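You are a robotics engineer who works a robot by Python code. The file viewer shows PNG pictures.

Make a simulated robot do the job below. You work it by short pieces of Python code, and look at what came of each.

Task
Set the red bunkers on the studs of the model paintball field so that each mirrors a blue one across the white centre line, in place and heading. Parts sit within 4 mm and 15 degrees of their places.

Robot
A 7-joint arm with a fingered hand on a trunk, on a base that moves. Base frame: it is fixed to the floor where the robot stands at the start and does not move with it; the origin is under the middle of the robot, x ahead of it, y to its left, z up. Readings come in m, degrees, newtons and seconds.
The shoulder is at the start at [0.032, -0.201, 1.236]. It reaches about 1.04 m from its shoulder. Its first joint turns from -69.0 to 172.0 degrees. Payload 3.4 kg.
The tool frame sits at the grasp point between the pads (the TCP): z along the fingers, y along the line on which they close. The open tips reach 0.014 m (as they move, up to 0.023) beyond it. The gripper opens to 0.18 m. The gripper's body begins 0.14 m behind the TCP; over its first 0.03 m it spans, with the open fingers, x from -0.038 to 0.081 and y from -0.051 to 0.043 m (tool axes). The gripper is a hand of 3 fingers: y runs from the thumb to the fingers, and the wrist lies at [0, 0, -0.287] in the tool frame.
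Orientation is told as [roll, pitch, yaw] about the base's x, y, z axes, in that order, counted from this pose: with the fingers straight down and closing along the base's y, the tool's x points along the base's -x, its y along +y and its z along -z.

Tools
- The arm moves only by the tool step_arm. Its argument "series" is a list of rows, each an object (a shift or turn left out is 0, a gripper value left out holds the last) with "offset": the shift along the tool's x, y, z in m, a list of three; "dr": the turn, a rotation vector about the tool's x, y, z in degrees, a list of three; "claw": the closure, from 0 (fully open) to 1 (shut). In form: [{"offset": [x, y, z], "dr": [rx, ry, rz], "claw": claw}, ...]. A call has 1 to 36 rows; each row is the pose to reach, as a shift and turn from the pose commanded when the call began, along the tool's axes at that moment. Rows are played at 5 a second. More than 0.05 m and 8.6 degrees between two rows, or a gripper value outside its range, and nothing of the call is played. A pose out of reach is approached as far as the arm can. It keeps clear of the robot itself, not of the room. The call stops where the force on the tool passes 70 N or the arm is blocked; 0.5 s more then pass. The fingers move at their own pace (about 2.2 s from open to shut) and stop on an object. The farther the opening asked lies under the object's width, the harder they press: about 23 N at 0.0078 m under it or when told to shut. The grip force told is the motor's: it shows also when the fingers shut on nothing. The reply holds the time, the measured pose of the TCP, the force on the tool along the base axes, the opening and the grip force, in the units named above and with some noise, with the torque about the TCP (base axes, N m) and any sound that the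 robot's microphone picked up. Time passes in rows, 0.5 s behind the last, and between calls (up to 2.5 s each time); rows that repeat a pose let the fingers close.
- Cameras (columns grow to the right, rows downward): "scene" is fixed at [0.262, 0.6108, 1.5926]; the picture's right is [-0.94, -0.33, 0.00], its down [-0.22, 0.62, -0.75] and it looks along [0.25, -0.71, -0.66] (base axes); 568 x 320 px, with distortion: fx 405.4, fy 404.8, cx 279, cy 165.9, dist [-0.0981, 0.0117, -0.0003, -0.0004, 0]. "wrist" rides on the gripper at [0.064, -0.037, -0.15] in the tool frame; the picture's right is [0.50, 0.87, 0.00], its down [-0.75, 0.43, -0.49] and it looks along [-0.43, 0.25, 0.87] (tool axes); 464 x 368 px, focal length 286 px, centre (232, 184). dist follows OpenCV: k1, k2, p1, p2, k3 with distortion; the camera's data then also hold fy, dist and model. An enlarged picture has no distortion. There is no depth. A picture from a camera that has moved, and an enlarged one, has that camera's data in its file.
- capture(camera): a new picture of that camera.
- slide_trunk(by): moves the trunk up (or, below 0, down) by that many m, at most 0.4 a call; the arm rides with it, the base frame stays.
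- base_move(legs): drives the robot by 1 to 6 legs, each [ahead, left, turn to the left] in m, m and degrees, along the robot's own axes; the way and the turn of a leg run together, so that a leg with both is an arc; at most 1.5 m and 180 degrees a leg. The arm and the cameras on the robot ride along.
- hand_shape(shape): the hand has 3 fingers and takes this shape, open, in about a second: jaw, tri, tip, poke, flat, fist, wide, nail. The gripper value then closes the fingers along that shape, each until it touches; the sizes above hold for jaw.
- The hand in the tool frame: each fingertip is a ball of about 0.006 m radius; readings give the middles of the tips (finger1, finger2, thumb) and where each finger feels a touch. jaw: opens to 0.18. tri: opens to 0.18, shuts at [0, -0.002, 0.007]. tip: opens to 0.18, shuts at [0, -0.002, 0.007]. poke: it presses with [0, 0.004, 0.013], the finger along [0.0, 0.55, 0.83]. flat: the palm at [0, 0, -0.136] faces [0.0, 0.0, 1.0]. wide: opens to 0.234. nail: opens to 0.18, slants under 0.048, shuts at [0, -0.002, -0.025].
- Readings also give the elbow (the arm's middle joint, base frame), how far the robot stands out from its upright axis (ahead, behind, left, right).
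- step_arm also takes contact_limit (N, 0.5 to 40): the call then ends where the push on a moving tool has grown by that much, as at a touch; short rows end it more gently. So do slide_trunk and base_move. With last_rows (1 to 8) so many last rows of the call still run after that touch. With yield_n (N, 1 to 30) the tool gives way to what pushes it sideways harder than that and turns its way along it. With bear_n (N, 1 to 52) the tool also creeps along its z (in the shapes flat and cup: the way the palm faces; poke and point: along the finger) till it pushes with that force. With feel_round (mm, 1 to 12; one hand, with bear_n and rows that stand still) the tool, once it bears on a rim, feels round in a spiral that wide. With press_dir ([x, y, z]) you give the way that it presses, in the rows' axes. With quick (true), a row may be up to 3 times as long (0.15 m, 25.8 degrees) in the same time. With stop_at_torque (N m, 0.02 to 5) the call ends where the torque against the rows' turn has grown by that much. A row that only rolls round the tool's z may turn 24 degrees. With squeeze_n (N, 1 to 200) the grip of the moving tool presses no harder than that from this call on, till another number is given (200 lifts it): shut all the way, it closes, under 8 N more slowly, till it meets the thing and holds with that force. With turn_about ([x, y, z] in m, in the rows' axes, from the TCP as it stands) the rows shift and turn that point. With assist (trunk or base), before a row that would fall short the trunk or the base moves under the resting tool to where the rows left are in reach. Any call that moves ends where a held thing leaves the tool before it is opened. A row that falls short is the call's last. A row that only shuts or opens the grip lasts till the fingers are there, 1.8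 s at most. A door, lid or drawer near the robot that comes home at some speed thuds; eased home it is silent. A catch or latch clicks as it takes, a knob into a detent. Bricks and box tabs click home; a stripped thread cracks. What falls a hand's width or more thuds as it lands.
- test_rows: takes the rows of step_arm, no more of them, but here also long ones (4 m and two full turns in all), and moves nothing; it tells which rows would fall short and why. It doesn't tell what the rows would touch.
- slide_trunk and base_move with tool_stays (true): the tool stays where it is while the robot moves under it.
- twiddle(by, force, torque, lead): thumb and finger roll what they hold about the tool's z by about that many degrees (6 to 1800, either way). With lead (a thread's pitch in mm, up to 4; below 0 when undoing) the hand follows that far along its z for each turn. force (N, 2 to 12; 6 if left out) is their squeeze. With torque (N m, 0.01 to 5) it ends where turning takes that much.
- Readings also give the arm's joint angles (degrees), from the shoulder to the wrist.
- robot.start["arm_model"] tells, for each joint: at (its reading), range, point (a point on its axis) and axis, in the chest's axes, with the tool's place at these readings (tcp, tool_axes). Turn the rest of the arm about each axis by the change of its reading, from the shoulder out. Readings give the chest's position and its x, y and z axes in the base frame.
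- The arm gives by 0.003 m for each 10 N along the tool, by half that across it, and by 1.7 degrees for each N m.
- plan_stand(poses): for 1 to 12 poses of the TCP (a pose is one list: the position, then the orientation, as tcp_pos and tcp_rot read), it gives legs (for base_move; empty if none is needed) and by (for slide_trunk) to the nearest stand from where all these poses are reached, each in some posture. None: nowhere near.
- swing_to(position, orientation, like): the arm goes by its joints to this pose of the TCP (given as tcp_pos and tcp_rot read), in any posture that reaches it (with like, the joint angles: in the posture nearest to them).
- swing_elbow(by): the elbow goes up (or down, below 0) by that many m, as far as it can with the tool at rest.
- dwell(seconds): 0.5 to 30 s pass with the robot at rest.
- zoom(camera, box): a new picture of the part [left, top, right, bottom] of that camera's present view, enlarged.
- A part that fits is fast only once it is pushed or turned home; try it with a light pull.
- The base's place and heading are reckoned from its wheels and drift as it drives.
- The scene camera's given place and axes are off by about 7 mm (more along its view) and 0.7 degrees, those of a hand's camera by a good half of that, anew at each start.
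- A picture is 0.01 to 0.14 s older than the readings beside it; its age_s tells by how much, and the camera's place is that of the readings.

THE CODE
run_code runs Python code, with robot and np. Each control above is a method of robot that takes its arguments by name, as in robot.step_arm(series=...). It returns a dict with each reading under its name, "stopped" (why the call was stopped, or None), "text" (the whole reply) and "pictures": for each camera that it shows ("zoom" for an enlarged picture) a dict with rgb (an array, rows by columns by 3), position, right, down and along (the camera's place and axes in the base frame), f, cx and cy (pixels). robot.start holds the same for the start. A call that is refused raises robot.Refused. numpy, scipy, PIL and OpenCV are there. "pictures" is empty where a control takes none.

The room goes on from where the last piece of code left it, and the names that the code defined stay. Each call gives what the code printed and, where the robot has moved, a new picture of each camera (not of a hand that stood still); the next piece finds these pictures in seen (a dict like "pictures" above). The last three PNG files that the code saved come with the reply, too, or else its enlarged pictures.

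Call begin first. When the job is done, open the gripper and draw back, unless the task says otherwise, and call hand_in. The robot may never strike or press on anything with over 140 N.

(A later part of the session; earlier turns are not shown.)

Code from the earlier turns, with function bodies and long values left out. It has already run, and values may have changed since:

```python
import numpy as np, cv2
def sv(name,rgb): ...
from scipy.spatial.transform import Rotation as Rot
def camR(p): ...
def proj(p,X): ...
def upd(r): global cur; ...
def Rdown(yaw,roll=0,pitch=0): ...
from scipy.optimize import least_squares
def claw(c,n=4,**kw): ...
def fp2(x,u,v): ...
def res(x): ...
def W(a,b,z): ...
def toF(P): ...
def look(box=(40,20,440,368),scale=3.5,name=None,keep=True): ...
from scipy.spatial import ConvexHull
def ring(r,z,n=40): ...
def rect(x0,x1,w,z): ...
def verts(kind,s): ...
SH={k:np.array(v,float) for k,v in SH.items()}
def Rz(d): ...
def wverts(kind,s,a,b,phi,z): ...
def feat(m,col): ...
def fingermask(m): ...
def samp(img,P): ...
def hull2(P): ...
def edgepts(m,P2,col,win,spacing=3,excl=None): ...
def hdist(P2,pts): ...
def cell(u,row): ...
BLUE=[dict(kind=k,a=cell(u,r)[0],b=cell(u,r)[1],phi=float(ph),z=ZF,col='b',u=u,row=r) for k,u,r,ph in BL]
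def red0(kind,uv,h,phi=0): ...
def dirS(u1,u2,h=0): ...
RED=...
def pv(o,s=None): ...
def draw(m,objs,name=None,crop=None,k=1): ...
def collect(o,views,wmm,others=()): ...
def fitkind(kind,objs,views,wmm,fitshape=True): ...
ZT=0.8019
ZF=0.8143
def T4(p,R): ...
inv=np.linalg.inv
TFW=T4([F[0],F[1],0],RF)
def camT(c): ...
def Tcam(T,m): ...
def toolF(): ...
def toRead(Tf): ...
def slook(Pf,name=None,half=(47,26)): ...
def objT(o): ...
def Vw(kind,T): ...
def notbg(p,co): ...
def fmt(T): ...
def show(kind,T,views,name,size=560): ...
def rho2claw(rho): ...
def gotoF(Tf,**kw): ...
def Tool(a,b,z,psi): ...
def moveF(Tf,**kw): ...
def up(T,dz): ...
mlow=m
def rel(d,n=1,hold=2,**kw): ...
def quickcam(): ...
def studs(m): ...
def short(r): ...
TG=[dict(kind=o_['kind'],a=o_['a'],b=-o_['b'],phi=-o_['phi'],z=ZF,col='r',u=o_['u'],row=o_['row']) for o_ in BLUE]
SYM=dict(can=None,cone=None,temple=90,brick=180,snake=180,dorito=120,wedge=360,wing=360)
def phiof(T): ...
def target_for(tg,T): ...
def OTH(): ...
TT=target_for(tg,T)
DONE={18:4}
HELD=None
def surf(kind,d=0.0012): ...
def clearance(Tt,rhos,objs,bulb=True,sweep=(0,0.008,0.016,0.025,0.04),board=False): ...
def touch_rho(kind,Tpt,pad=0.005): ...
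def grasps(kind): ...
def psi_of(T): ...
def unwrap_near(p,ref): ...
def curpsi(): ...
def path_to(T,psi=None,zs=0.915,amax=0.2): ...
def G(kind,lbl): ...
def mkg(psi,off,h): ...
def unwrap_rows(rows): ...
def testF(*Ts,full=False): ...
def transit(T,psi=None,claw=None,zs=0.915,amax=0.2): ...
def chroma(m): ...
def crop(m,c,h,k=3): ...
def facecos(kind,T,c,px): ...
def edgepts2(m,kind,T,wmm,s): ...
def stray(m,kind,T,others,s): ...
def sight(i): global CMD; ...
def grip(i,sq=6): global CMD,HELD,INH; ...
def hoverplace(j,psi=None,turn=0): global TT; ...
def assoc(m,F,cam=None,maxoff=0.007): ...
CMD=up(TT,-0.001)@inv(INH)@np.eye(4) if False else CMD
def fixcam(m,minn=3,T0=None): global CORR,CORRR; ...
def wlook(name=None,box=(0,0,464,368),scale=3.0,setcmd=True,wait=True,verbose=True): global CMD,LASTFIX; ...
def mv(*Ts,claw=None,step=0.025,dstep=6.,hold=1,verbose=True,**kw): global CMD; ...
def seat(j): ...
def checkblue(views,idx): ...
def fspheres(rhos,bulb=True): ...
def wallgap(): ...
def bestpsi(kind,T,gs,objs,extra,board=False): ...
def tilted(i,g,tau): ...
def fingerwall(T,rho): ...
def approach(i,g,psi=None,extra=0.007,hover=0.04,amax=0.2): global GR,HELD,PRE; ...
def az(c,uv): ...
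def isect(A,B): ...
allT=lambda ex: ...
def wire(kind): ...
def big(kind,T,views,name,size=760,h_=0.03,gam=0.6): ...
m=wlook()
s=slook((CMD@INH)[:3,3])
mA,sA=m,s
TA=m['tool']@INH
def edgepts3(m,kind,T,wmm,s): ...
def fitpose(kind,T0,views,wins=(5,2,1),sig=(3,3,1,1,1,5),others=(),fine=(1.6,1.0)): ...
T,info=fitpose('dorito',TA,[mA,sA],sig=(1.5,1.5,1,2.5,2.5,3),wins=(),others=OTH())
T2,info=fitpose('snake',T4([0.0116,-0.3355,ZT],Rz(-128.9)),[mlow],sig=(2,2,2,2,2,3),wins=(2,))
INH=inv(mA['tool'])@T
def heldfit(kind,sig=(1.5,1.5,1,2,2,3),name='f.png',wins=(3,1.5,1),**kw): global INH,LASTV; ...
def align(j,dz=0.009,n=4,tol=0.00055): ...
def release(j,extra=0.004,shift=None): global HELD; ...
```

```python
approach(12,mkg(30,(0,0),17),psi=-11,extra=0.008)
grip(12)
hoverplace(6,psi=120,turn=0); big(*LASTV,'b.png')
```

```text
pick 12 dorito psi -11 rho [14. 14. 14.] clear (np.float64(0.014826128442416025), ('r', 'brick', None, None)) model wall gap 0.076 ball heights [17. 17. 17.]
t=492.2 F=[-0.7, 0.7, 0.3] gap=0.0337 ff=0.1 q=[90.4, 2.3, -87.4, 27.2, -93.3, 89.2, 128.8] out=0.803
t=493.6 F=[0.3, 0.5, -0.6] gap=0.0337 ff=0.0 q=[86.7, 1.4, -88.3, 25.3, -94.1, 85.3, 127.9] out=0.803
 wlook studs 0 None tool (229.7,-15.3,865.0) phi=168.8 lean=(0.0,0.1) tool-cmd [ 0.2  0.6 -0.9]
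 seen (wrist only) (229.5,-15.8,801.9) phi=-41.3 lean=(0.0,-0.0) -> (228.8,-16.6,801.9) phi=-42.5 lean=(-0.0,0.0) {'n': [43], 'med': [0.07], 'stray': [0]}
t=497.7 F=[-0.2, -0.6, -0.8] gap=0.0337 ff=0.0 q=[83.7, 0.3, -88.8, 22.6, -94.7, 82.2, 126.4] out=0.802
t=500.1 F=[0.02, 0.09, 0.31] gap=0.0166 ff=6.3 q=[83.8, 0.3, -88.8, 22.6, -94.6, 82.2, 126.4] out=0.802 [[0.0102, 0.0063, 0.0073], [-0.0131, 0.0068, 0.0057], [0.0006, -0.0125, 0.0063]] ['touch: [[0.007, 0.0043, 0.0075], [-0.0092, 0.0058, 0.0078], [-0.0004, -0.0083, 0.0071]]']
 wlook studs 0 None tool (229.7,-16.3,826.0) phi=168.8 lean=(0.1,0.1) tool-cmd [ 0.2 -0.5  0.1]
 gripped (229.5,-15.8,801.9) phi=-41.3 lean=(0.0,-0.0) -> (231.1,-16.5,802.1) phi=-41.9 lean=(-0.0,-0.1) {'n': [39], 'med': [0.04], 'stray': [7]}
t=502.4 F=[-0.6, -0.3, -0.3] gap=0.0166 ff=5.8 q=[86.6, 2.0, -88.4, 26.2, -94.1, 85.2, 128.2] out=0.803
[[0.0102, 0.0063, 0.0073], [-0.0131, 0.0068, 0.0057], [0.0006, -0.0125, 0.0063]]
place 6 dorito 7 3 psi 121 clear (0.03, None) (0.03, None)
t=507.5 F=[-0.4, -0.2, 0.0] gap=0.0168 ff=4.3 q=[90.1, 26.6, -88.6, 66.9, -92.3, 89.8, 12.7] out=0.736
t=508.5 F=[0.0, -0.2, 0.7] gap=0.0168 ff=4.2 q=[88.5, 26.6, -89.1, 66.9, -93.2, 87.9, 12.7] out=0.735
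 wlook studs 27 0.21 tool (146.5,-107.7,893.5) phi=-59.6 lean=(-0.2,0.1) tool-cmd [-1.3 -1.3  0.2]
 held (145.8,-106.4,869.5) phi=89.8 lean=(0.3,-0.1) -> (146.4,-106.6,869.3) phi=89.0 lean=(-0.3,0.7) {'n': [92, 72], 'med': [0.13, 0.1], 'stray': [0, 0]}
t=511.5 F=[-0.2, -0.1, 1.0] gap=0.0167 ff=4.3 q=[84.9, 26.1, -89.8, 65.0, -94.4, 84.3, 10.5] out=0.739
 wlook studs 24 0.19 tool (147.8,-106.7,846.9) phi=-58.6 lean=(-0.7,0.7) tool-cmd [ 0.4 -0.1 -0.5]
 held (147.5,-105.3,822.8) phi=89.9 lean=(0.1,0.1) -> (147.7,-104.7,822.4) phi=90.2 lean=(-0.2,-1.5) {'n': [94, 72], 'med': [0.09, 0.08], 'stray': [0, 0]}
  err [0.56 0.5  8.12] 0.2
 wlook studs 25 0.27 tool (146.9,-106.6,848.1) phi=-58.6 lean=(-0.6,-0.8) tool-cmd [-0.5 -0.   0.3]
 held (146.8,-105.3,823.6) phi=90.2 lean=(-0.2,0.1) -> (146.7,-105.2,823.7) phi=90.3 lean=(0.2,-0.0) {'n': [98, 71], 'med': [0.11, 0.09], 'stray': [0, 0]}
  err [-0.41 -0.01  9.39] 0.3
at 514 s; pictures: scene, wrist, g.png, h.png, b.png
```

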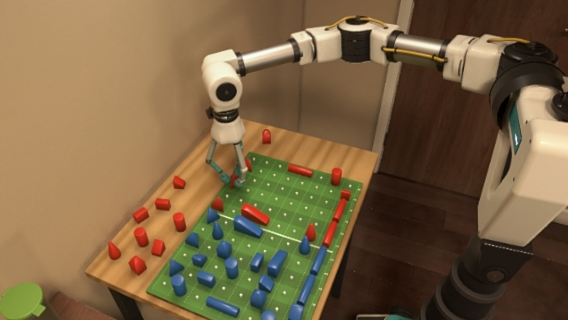

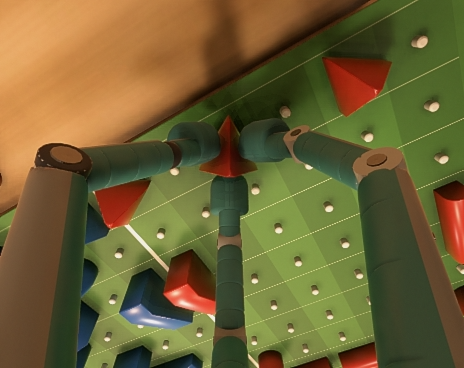

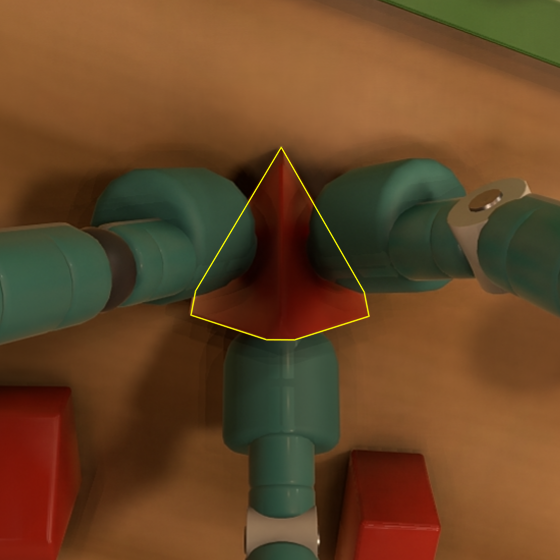

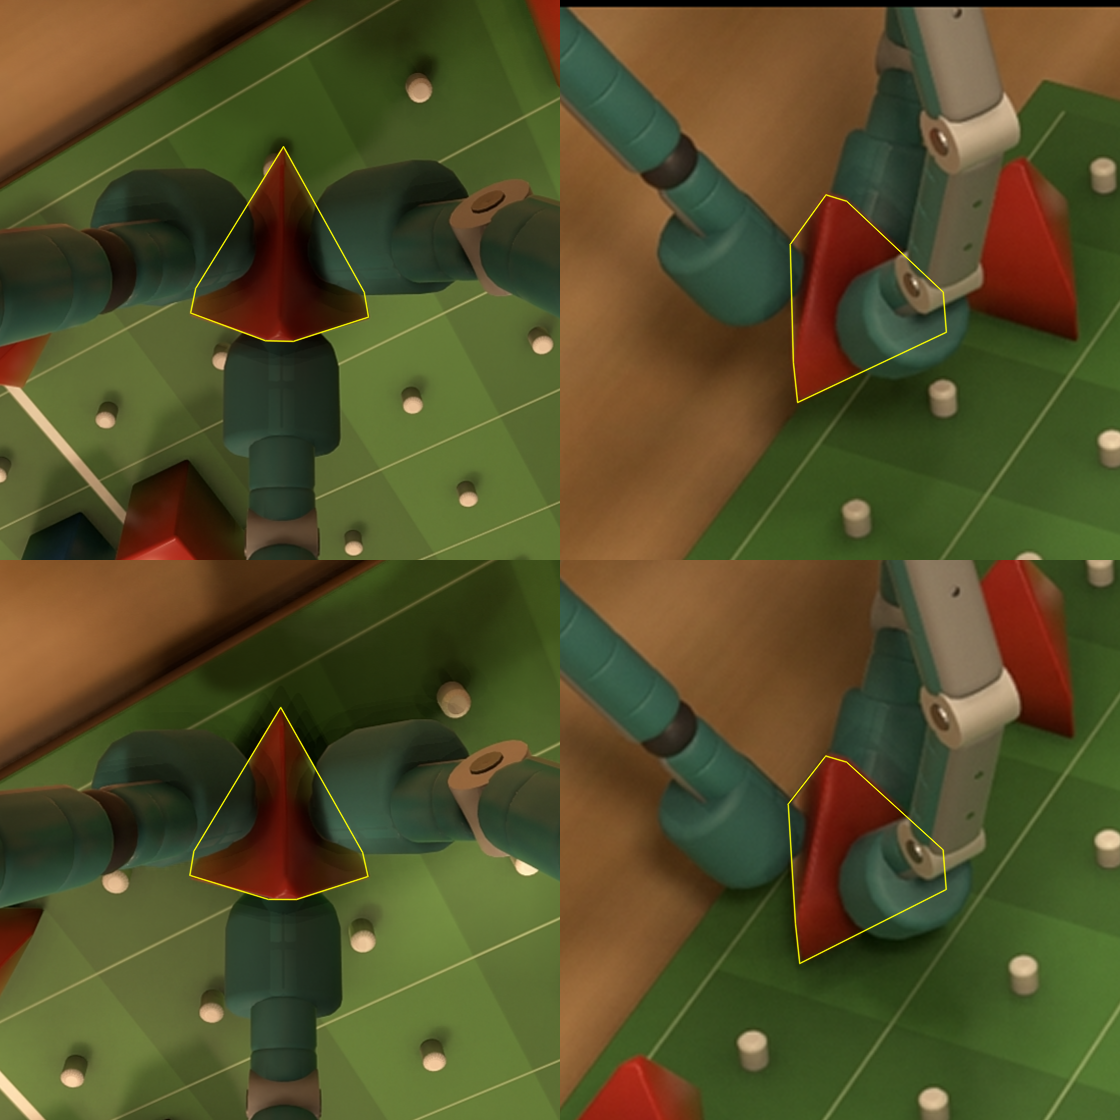

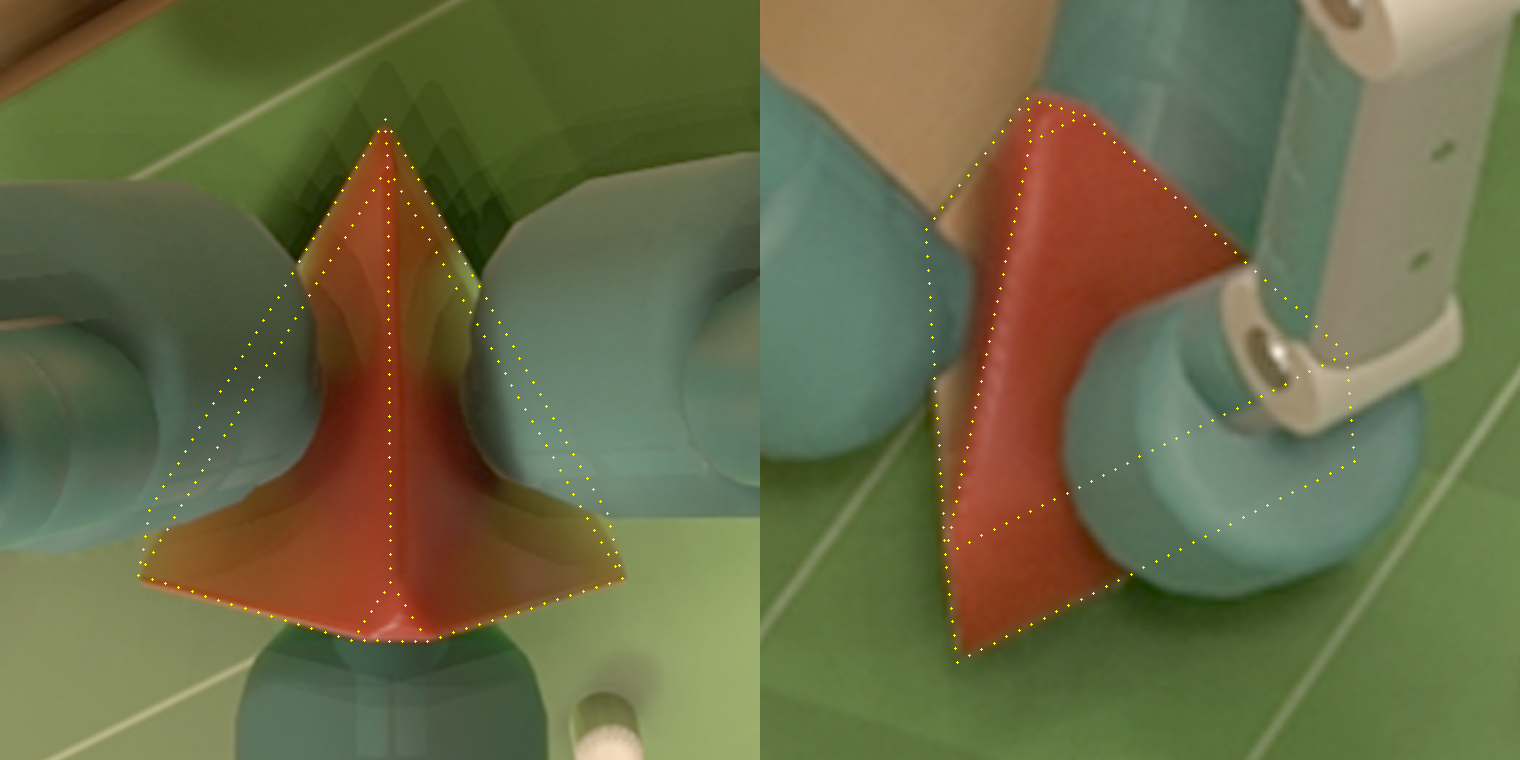

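```python
def shape(sh,rho=0.027):
    assert CMD[0,3]<0.22
    if CMD[2,3]<0.915: mv(up(CMD,0.915-CMD[2,3]),verbose=False)
    upd(robot.hand_shape(shape=sh)); claw(rho2claw(rho),5)
if seat(6):
    release(6,extra=0.004)
    shape('jaw')
    approach(0,tilted(0,mkg(0,(5,5.8),15),10),psi=33,extra=0.008); print(wallgap())
```

```text
t=516.6 F=[0.0, -1.2, 0.7] gap=0.0167 ff=4.9 q=[84.5, 25.0, -90.6, 63.9, -95.4, 84.2, 10.8] out=0.74
 wlook studs 25 0.23 tool (147.2,-106.8,838.0) phi=-58.6 lean=(-0.6,-0.8) tool-cmd [ 0.4 -0.2  1.2]
 held (147.1,-105.4,813.5) phi=90.2 lean=(0.2,-0.1) -> (147.3,-105.7,813.9) phi=90.3 lean=(-0.5,0.9) {'n': [95, 65], 'med': [0.09, 0.09], 'stray': [0, 0]}
  seat err [ 0.17 -0.46 -0.42] t=517.2 F=[-0.41, 0.08, 0.73] gap=0.0151 ff=5.5 q=[84.5, 24.9, -90.6, 63.9, -95.4, 84.2, 10.8] out=0.74
t=518.7 F=[0.0, 0.09, 0.58] gap=0.0263 ff=0.1 q=[84.4, 25.0, -90.6, 64.0, -95.5, 84.1, 10.8] out=0.739 [[0.0156, 0.0099, 0.0074], [-0.0163, 0.009, 0.0068], [0.0002, -0.0182, 0.0068]] []
t=521.9 F=[-0.7, -0.2, -1.3] gap=0.0263 ff=0.1 q=[90.3, 25.9, -89.9, 66.2, -92.1, 89.3, 11.7] out=0.737
 wlook studs 31 0.2 tool (146.8,-106.7,909.4) phi=-58.6 lean=(-0.6,-0.8) tool-cmd [-0.5  0.  -0.6]
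PLACED 6 dorito (147.1,-105.7,814.0) phi=90.8 lean=(-0.8,0.2) err [-0.07 -0.54 -0.26] want phi 90 {'n': [148, 174], 'med': [0.11, 0.11], 'stray': [0, 0]}
pick 0 wing psi 33 rho [20.2 19.8 21.6] clear (0.03, None) model wall gap 0.0406 ball heights [ 9.9 17.4 17.8]
t=531.5 F=[0.5, -0.1, -0.4] gap=0.0463 ff=0.1 q=[88.5, 41.7, -84.7, 52.5, -96.6, 80.5, 71.0] out=0.771
 wall gap 45 mm short of it 0.0755
t=533.9 F=[-0.6, -0.7, -0.3] gap=0.0463 ff=0.1 q=[89.0, 32.3, -83.9, 33.8, -96.1, 79.8, 61.6] out=0.817
 wall gap 0.0294
t=535.5 F=[0.3, -0.2, 0.0] gap=0.0463 ff=0.1 q=[84.9, 31.4, -83.9, 31.9, -96.1, 75.5, 60.7] out=0.817
 wlook studs 0 None tool (299.1,-352.2,864.6) phi=-147.1 lean=(9.9,0.1) tool-cmd [ 0.9 -0.1  0.8]
 seen (wrist only) (306.8,-354.3,801.9) phi=32.6 lean=(0.0,0.0) -> (306.6,-354.1,801.8) phi=33.1 lean=(0.1,-0.0) {'n': [148], 'med': [0.08], 'stray': [27]}
0.0294
at 536 s; pictures: scene, wrist, p.png, r.png, a.png
```

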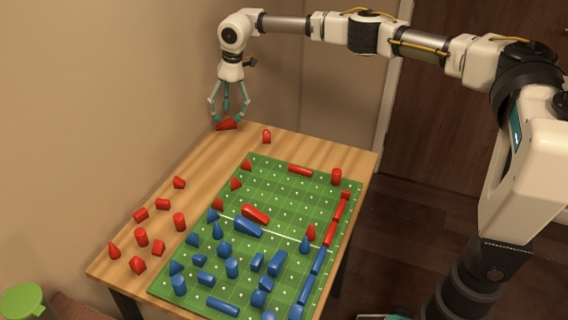

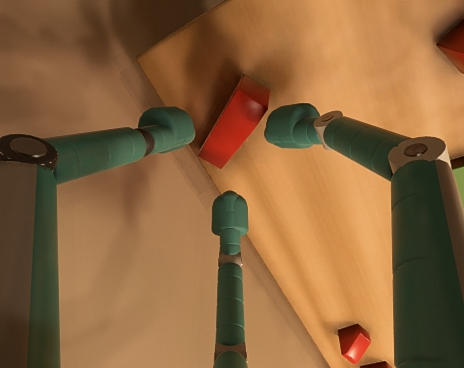

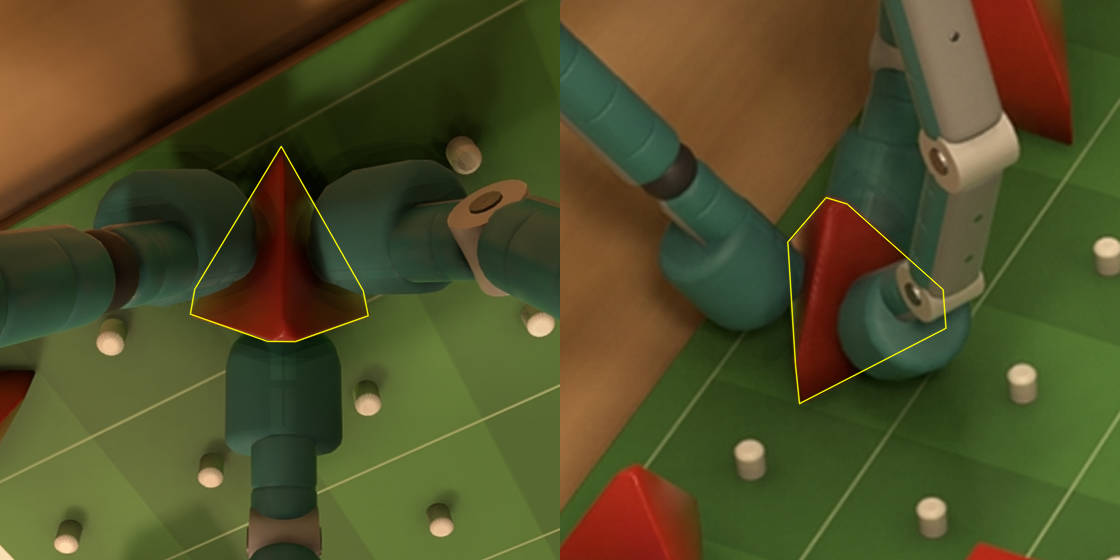

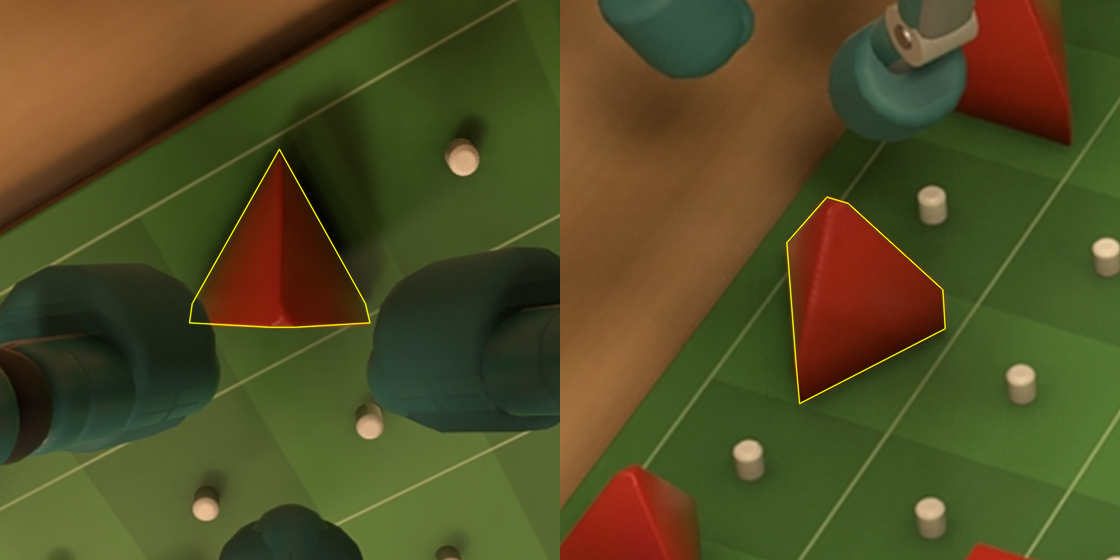

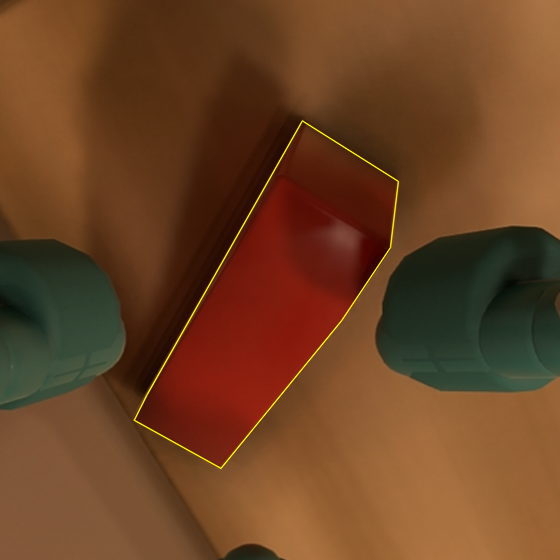

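```python
def stage(a,b,phi,psi):
    global HELD,TT
    i=HELD; kind=RED[i]['kind']; TT=T4([a,b,ZT],Rz(phi)); Tt=TT@inv(INH)
    print('stage clear',clearance(Tt,[PRE]*3,OTH(),board=True))
    transit(up(Tt,0.06),psi,zs=0.92); mv(up(Tt,0.02),step=0.015)
    m=wlook(); s=slook((CMD@INH)[:3,3]); views=[m,s] if len(m['st'])>=4 else [m]
    T,info=fitpose(kind,m['tool']@INH,views,sig=(1,1,0.7,2,2,2),wins=(3,1.5,1),others=OTH()); print(' held',fmt(m['tool']@INH),fmt(T),info)
    Tt=TT@inv(inv(m['tool'])@T)
    mv(up(Tt,0.006),step=0.005,contact_limit=4,verbose=False)
    r=mv(up(Tt,-0.004),step=0.001,contact_limit=2.5); print(' down at',fmt(CMD@INH))
    r=claw(rho2claw(PRE),4); mv(up(CMD,0.012),step=0.003,hold=0,verbose=False); mv(up(CMD,0.06),step=0.012)
    m=wlook(); s=slook(TT[:3,3]); views=[m,s] if len(m['st'])>=4 else [s]
    T,info=fitpose(kind,TT,views,sig=(3,3,0.3,0.3,0.3,5),wins=(5,2,1),others=OTH()); print('STAGED',fmt(T),info)
    RED[i].update(a=T[0,3],b=T[1,3],phi=phiof(T)); HELD=None
    show(kind,T,[m,s],'r.png')
grip(0)
stage(-0.02,-0.345,33,33)
```

```text
t=539.5 F=[-0.2, -0.6, -0.3] gap=0.0463 ff=0.1 q=[81.8, 30.6, -84.0, 30.6, -96.4, 72.0, 60.3] out=0.814
t=541.9 F=[0.05, -0.12, 0.12] gap=0.0263 ff=5.7 q=[81.8, 30.6, -84.0, 30.6, -96.4, 72.1, 60.3] out=0.812 [[0.0114, 0.0082, 0.0048], [-0.0083, 0.0091, 0.0061], [-0.0004, -0.0217, 0.0071]] ['touch: [[0.0114, 0.0041, 0.0059], [-0.0092, 0.0049, 0.0066], [0.0, -0.0182, 0.0056]]']
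 wlook studs 0 None tool (297.5,-352.3,824.0) phi=-147.0 lean=(10.0,-0.1) tool-cmd [-0.7 -0.2  0.2]
 gripped (306.8,-354.3,801.9) phi=32.6 lean=(0.0,0.0) -> (306.0,-355.2,802.0) phi=33.7 lean=(0.2,-0.3) {'n': [119], 'med': [0.05], 'stray': [125]}
t=544.1 F=[-0.2, -0.2, -1.1] gap=0.0268 ff=6.0 q=[84.7, 31.8, -84.1, 33.3, -96.6, 75.2, 61.7] out=0.813
[[0.0113, 0.0074, 0.0053], [-0.0097, 0.0083, 0.0075], [-0.0004, -0.0217, 0.0071]]
stage clear (0.03, None)
t=548.4 F=[0.1, 0.0, -0.3] gap=0.0266 ff=6.5 q=[87.8, 75.7, -86.2, 117.4, -99.6, 83.2, 102.8] out=0.5
t=550.0 F=[0.0, -0.2, -0.9] gap=0.0262 ff=6.4 q=[82.0, 74.4, -91.7, 115.4, -106.2, 74.1, 104.2] out=0.498
 wlook studs 17 0.13 tool (-28.6,-341.5,844.0) phi=-147.4 lean=(10.4,-0.9) tool-cmd [-0.1  0.5  0.1]
 held (-20.0,-344.7,822.1) phi=33.2 lean=(-0.2,0.4) (-19.5,-345.7,823.0) phi=33.2 lean=(-1.4,0.3) {'n': [156, 71], 'med': [0.12, 0.09], 'stray': [0, 0]}
t=554.0 F=[0.6, -0.2, 1.3] gap=0.0264 ff=5.9 q=[79.9, 73.1, -92.3, 113.4, -106.6, 72.5, 104.2] out=0.506 STOP: stopped in row 10: the force on the tool changed by as much
 down at (-20.5,-343.9,801.5) phi=32.9 lean=(1.1,0.1)
t=558.6 F=[0.8, -0.1, 0.3] gap=0.0467 ff=0.0 q=[84.8, 74.8, -87.1, 115.8, -100.9, 80.8, 102.9] out=0.503
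 wlook studs 21 0.12 tool (-28.5,-340.0,894.6) phi=-148.0 lean=(9.2,-0.7) tool-cmd [ 0.1  0.8 -0.9]
STAGED (-19.9,-344.1,802.2) phi=31.3 lean=(0.1,-0.1) {'n': [187, 272], 'med': [0.07, 0.05], 'stray': [0, 0]}
at 559 s; pictures: scene, wrist, g.png, r.png
```

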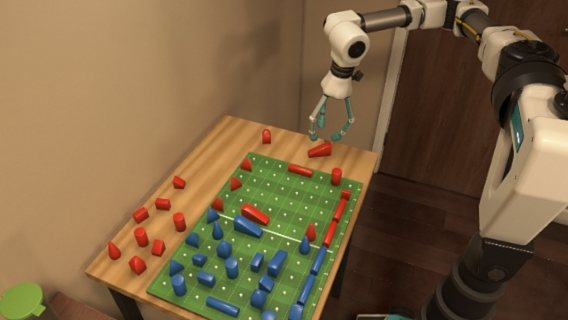

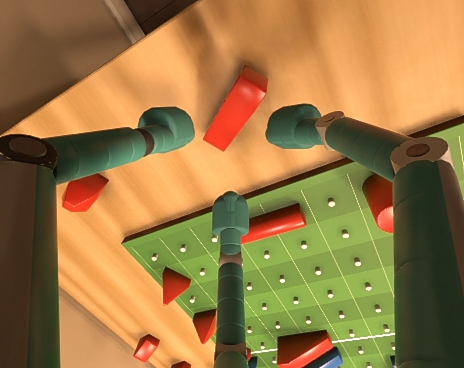

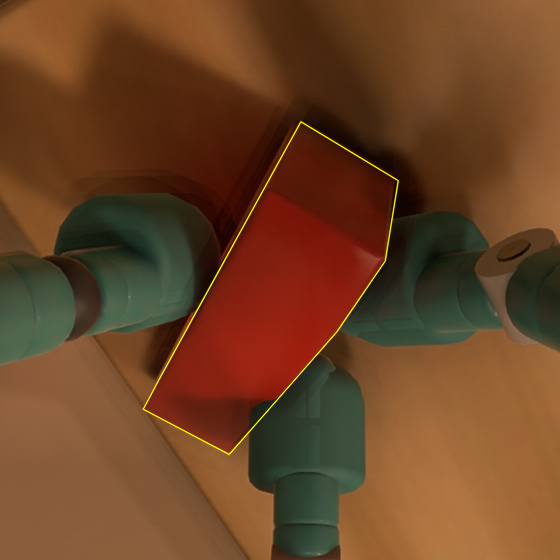

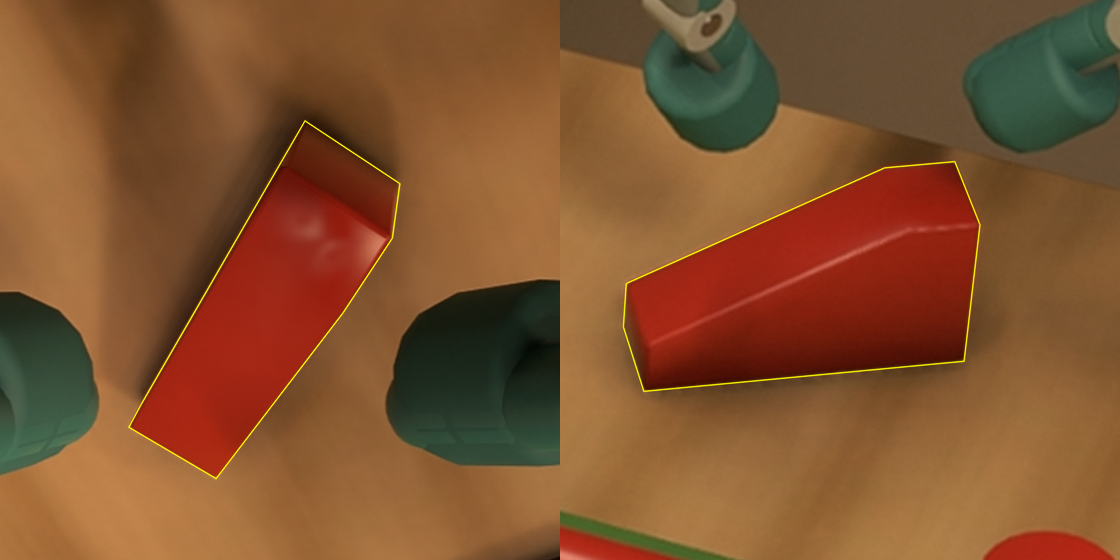

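```python
shape('tri')
g=mkg(270,(0,-2.0),12); g=T4(g[:3,3],Rdown(30))
approach(10,tilted(10,g,12),psi=228,extra=0.007); print(wallgap())
```

```text
pick 10 wedge psi -132 rho [16.8 19.  19.2] clear (0.03, None) model wall gap 0.0238 ball heights [17.2 10.8  8. ]
t=572.5 F=[-0.1, 0.5, -0.2] gap=0.0406 ff=0.1 q=[91.3, 15.5, -91.0, 49.6, -97.0, 78.6, -100.3] out=0.808
 wall gap 45 mm short of it 0.0541
t=575.6 F=[-0.4, 0.1, 0.3] gap=0.0406 ff=0.0 q=[90.9, 7.2, -90.0, 30.4, -96.1, 77.8, -111.3] out=0.854
 wall gap 0.0082
t=576.9 F=[0.1, 0.3, 0.3] gap=0.0406 ff=0.1 q=[86.7, 6.1, -90.7, 28.1, -97.0, 73.5, -112.1] out=0.853
 wlook studs 0 None tool (296.5,-57.9,859.2) phi=48.5 lean=(11.9,-0.1) tool-cmd [-0.4  0.  -1.5]
 seen (wrist only) (296.5,-58.6,801.9) phi=-162.2 lean=(0.0,-0.0) -> (296.2,-57.2,801.9) phi=-162.7 lean=(0.0,-0.0) {'n': [83], 'med': [0.1], 'stray': [0]}
0.0091
at 577 s; pictures: scene, wrist, a.png
```

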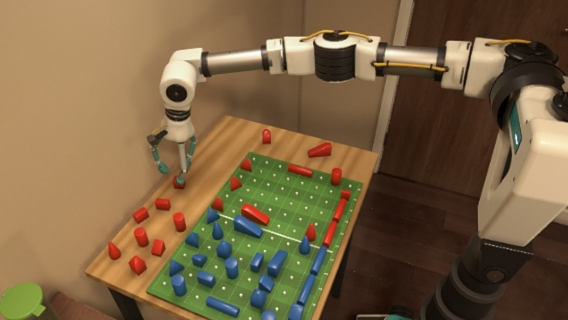

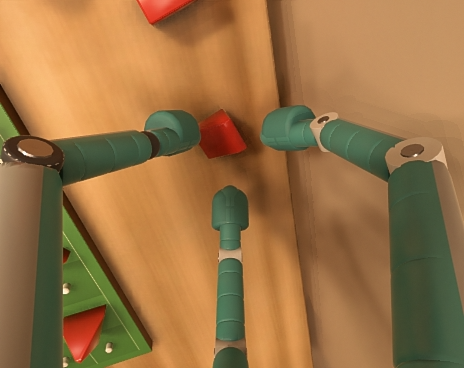

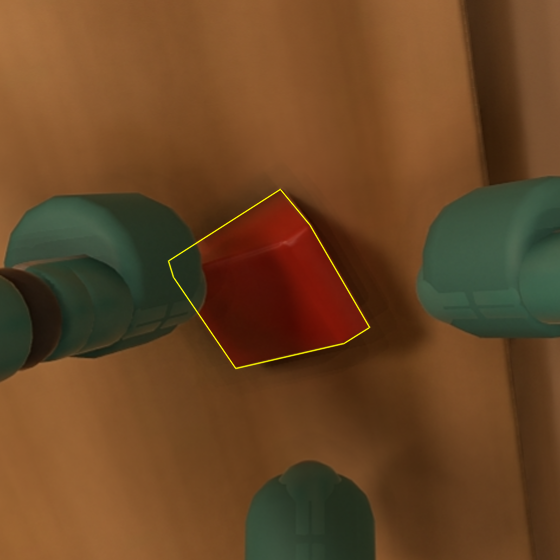

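```python
GR=up(GR,0.0015)
grip(10)
m=wlook(setcmd=False); T,info=fitpose('wedge',m['tool']@INH,[m],sig=(1,1,1,4,4,4),wins=(3,1.5,1)); print(fmt(m['tool']@INH),fmt(T),info)
if np.linalg.norm((T-m['tool']@INH)[:3,3])<0.002:
    hoverplace(12,psi=210); big(*LASTV,'b.png')
else: show('wedge',T,[m],'h.png')
```

```text
t=580.1 F=[-0.1, 1.1, 0.3] gap=0.0406 ff=0.1 q=[83.7, 4.2, -90.9, 24.0, -97.2, 70.5, -113.9] out=0.853
t=582.2 F=[-0.07, 0.15, 0.06] gap=0.0247 ff=4.0 q=[83.7, 4.2, -90.9, 24.1, -97.3, 70.5, -113.8] out=0.848 [[0.0134, 0.0089, 0.0074], [-0.0163, 0.0098, 0.0071], [0.0001, -0.0179, 0.0068]] ['touch: [[0.01, 0.0057, 0.0058], [-0.0144, 0.0077, 0.0071], [-0.0019, -0.0142, 0.0074]]']
 wlook studs 0 None tool (296.3,-57.9,822.0) phi=48.5 lean=(11.8,-0.0) tool-cmd [-0.6  0.1 -0.2]
 gripped (296.5,-58.6,801.9) phi=-162.2 lean=(0.0,-0.0) -> (295.3,-59.2,801.8) phi=-164.9 lean=(0.8,-0.1) {'n': [89], 'med': [0.24], 'stray': [13]}
t=584.5 F=[-0.2, 0.7, -0.2] gap=0.0245 ff=4.4 q=[86.7, 5.9, -90.7, 27.7, -96.9, 73.5, -112.1] out=0.849
[[0.0145, 0.0087, 0.0076], [-0.016, 0.0095, 0.0066], [0.0001, -0.0179, 0.0068]]
 wlook studs 0 None tool (296.6,-57.9,860.2) phi=48.4 lean=(11.8,-0.0) tool-cmd [-0.3  0.1 -0. ]
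(295.7,-59.2,840.1) phi=-165.0 lean=(0.7,-0.1) (295.6,-59.4,840.3) phi=-164.6 lean=(0.5,-1.1) {'n': [108], 'med': [0.07], 'stray': [0]}
place 12 wedge 2 4 psi -147 clear (0.03, None) (0.03, None)
t=589.7 F=[0.5, -0.3, -0.6] gap=0.0246 ff=5.6 q=[94.9, 44.9, -95.4, 122.6, -102.7, 87.5, -41.7] out=0.489
t=590.7 F=[-0.1, 0.4, 0.0] gap=0.0239 ff=5.7 q=[92.4, 44.8, -96.8, 122.6, -106.2, 85.7, -40.9] out=0.487
 wlook studs 18 0.19 tool (-62.4,-146.3,890.1) phi=33.4 lean=(11.6,-3.0) tool-cmd [-0.6 -0.2  0.6]
 held (-63.6,-147.3,869.9) phi=-180.0 lean=(0.4,-0.3) -> (-63.7,-146.9,871.7) phi=-179.7 lean=(-2.2,0.0) {'n': [101, 40], 'med': [0.06, 0.08], 'stray': [0, 0]}
t=593.5 F=[0.5, -1.0, 0.5] gap=0.0243 ff=5.7 q=[89.5, 43.6, -100.1, 118.8, -108.2, 82.1, -41.9] out=0.501
 wlook studs 13 0.28 tool (-60.2,-146.4,842.2) phi=32.8 lean=(9.2,-3.3) tool-cmd [0.7 0.2 0.5]
 held (-62.2,-147.1,823.8) phi=179.8 lean=(0.2,0.2) -> (-62.2,-146.8,823.9) phi=-179.5 lean=(0.9,0.6) {'n': [110, 70], 'med': [0.1, 0.07], 'stray': [0, 0]}
  err [0.67 0.4  9.58] 0.5
 wlook studs 13 0.3 tool (-61.1,-147.0,841.1) phi=32.8 lean=(10.1,-2.8) tool-cmd [-0.1 -0.1 -0.5]
 held (-62.8,-147.2,822.8) phi=-179.5 lean=(0.0,0.1) -> (-62.9,-147.5,823.0) phi=179.1 lean=(0.1,-0.6) {'n': [105, 67], 'med': [0.08, 0.08], 'stray': [0, 0]}
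  err [-0.07 -0.25  8.67] -0.9
at 596 s; pictures: scene, wrist, g.png, h.png, b.png
```

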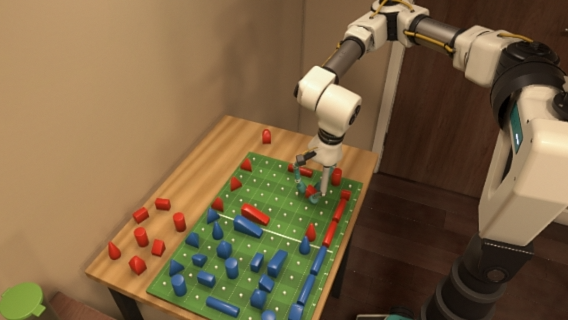

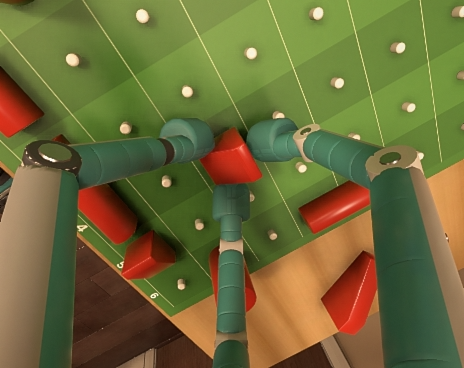

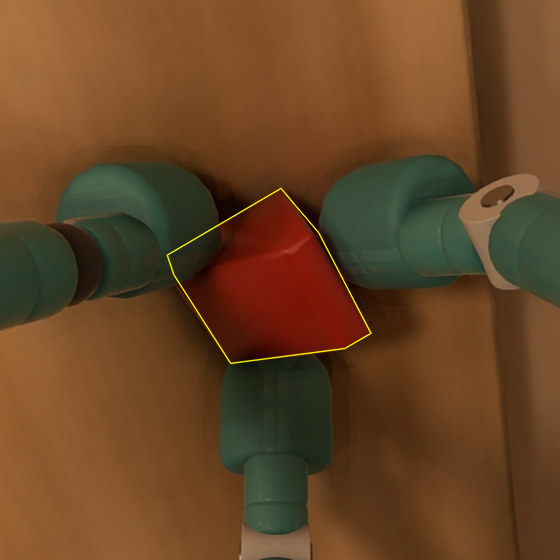

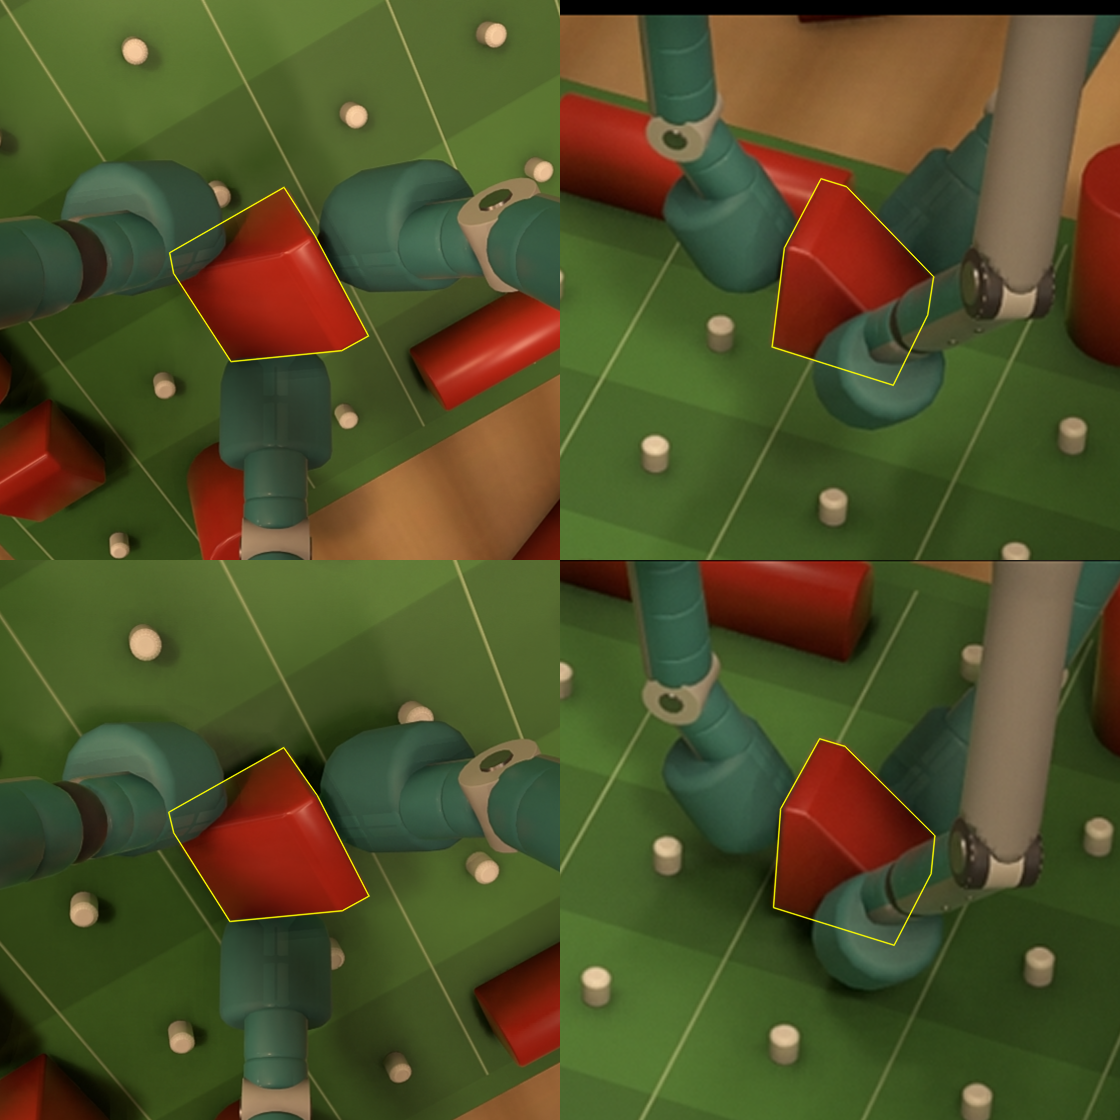

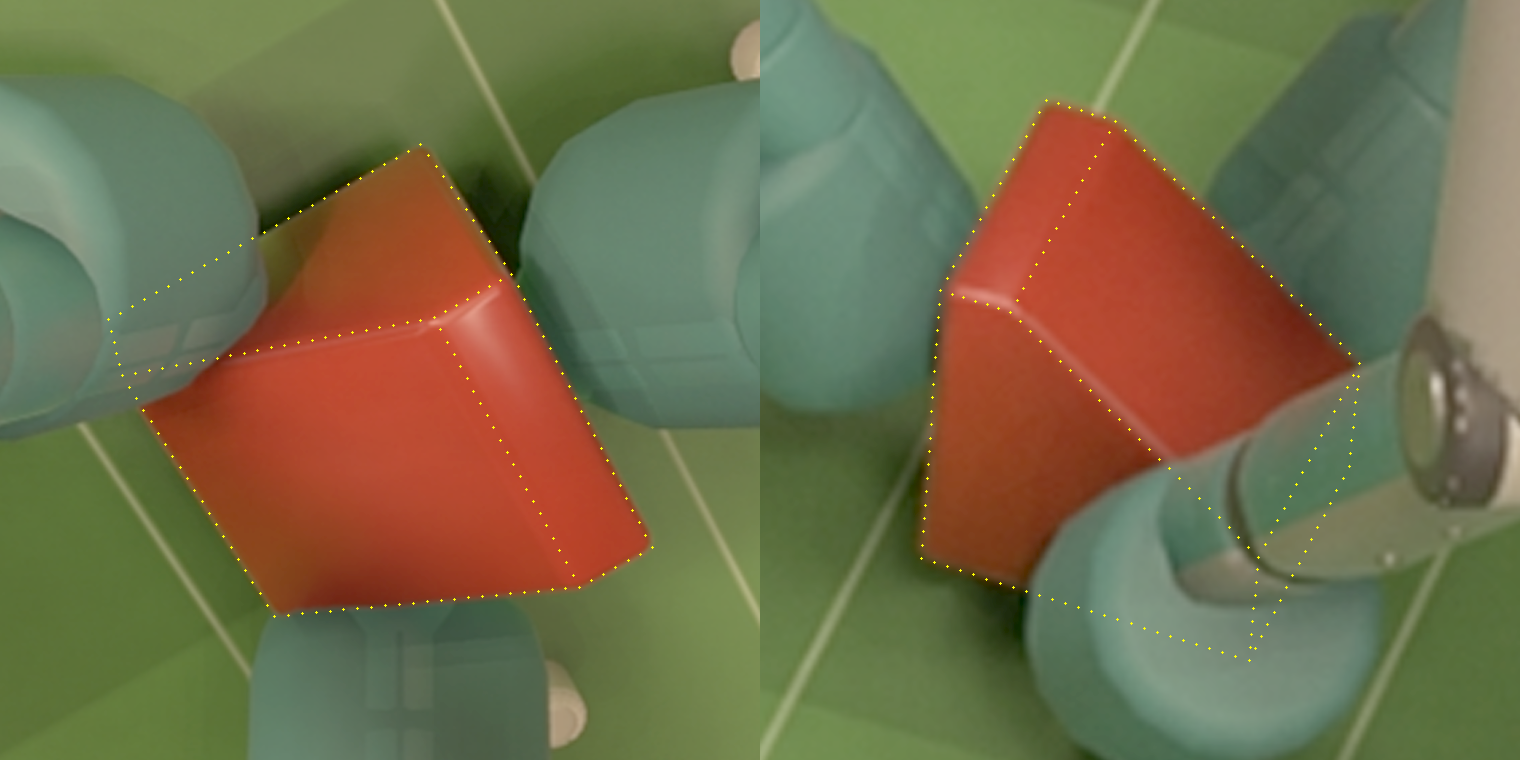

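```python
if seat(12):
    im=release(12,extra=0.004)
    gs=[((p,h),mkg(p,(0,1.0),h)) for p in range(0,360,30) for h in (24,) if True]
    print(bestpsi('temple',objT(TG[15]),[((p,),mkg(p,(0,1.0),24)) for p in (0,90,180,270)],BLUE+RED,0.004))
    approach(2,mkg(180,(0,1.0),24),psi=27,extra=0.007)
    grip(2)
    hoverplace(15,psi=0,turn=180); big(*LASTV,'b.png',h_=0.035); sv('h.png',np.vstack([im,show(*LASTV,None)]))
```

```text
t=598.7 F=[-0.3, -0.7, 1.5] gap=0.0245 ff=6.2 q=[88.2, 44.0, -100.7, 119.3, -110.6, 80.9, -41.2] out=0.496 STOP: stopped in row 12: the force on the tool changed by as mu
 wlook studs 13 0.26 tool (-61.1,-147.3,832.4) phi=32.8 lean=(10.1,-2.8) tool-cmd [-0.1 -0.4  1.9]
 held (-63.0,-147.8,814.2) phi=179.1 lean=(0.1,-0.6) -> (-63.2,-147.7,814.3) phi=179.5 lean=(0.8,-0.1) {'n': [102, 67], 'med': [0.09, 0.11], 'stray': [0, 0]}
  seat err [-0.38 -0.5   0.01] t=599.2 F=[0.21, 0.31, 0.95] gap=0.0245 ff=5.9 q=[88.3, 44.1, -100.7, 119.5, -110.6, 80.9, -41.1] out=0.495
t=601.0 F=[0.03, 0.26, 0.14] gap=0.0355 ff=0.0 q=[88.2, 44.1, -100.7, 119.5, -110.7, 80.9, -41.1] out=0.495 [[0.0216, 0.0119, 0.0072], [-0.0207, 0.0135, 0.009], [-0.0004, -0.0238, 0.0073]] []
t=604.2 F=[-0.7, -0.1, 0.1] gap=0.0355 ff=0.0 q=[94.0, 45.3, -95.9, 121.7, -102.7, 86.4, -42.3] out=0.495
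 wlook studs 17 0.14 tool (-62.1,-147.0,903.6) phi=32.8 lean=(10.1,-2.8) tool-cmd [-0.9  0.3 -0.8]
PLACED 12 wedge (-63.1,-147.9,814.0) phi=-178.1 lean=(0.7,-0.2) err [-0.29 -0.67 -0.35] want phi -180 {'n': [119, 174], 'med': [0.05, 0.08], 'stray': [0, 0]}
[(7.8, (0,), 0, ('r', 'wedge', 2, 4)), (0.2, (90,), 90, ('r', 'can', 1, 6)), (-7.0, (270,), -90, ('r', 'wedge', 2, 4)), (-7.8, (180,), 180, ('r', 'wedge', 2, 4))]
pick 2 temple psi 27 rho [20.8 20.8 19. ] clear (0.03, None) model wall gap 0.1633 ball heights [24. 24. 24.]
t=611.8 F=[-0.1, 0.0, -1.1] gap=0.0446 ff=0.1 q=[90.1, 48.9, -88.8, 68.3, -91.8, 88.4, 85.6] out=0.701
t=612.9 F=[0.0, -0.6, 0.4] gap=0.0446 ff=0.1 q=[86.5, 48.5, -89.2, 67.5, -92.7, 84.6, 85.3] out=0.702
 wlook studs 4 0.19 tool (154.8,-339.2,872.9) phi=-153.4 lean=(0.1,0.1) tool-cmd [ 0.2  1.  -0. ]
 seen (wrist only) (155.1,-341.2,801.9) phi=-153.4 lean=(0.0,-0.0) -> (154.6,-341.4,801.9) phi=-153.6 lean=(-0.0,-0.0) {'n': [9], 'med': [0.2], 'stray': [0]}
t=616.5 F=[0.4, 0.1, -0.4] gap=0.0446 ff=0.0 q=[83.0, 47.8, -89.7, 66.0, -93.6, 80.9, 84.7] out=0.703
t=618.8 F=[0.02, -0.01, -0.14] gap=0.0274 ff=6.2 q=[83.0, 47.8, -89.6, 66.0, -93.6, 80.9, 84.7] out=0.703 [[0.0179, 0.0102, 0.0068], [-0.0169, 0.0099, 0.0066], [0.0001, -0.0177, 0.0063]] ['touch: [[0.0146, 0.0101, 0.0072], [-0.0131, 0.0091, 0.0074], [0.0002, -0.0128, 0.0077]]']
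 wlook studs 0 None tool (154.7,-340.7,832.9) phi=-153.4 lean=(0.0,-0.1) tool-cmd [ 0.1 -0.4  0. ]
 gripped (155.1,-341.2,801.9) phi=-153.4 lean=(0.0,-0.0) -> (154.4,-341.4,801.9) phi=-154.4 lean=(-0.1,0.1) {'n': [35], 'med': [0.1], 'stray': [20]}
t=621.2 F=[0.7, 0.2, 0.1] gap=0.0273 ff=6.3 q=[85.9, 48.7, -88.7, 67.6, -93.1, 84.6, 85.2] out=0.702
[[0.0181, 0.0109, 0.007], [-0.0173, 0.0108, 0.0077], [0.0009, -0.0168, 0.0059]]
place 15 temple 2 5 psi 1 clear (np.float64(0.00847706842943393), ('r', 'wedge', 2, 4)) (np.float64(0.012579933076557564), ('r', 'wedge', 2, 4))
t=624.0 F=[-1.1, 0.0, -0.7] gap=0.0263 ff=6.0 q=[90.0, 53.0, -89.9, 115.3, -92.9, 89.1, 154.0] out=0.536
t=624.6 F=[0.3, 0.1, -0.5] gap=0.0263 ff=6.3 q=[88.6, 53.0, -90.4, 115.1, -94.2, 88.0, 153.9] out=0.536
 wlook studs 25 0.16 tool (-63.1,-188.7,901.0) phi=-178.8 lean=(0.2,-0.3) tool-cmd [-0.9  0.1  0.7]
 held (-63.6,-189.3,870.0) phi=-179.9 lean=(-0.3,0.3) -> (-64.0,-188.8,869.7) phi=-178.6 lean=(0.6,1.9) {'n': [89, 91], 'med': [0.09, 0.11], 'stray': [0, 0]}
t=627.3 F=[-0.4, -0.8, 0.2] gap=0.0263 ff=6.2 q=[83.8, 54.5, -91.5, 114.7, -98.3, 82.4, 153.9] out=0.534
 wlook studs 22 0.18 tool (-62.0,-189.8,854.6) phi=179.6 lean=(0.9,1.8) tool-cmd [ 0.3  0.4 -0. ]
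 held (-62.5,-188.7,823.3) phi=179.9 lean=(-0.0,-0.2) -> (-62.5,-188.9,823.2) phi=179.5 lean=(1.0,0.1) {'n': [118, 95], 'med': [0.07, 0.12], 'stray': [0, 0]}
  err [0.35 0.32 8.92] -0.5
at 629 s; pictures: scene, wrist, g.png, b.png, h.png
```

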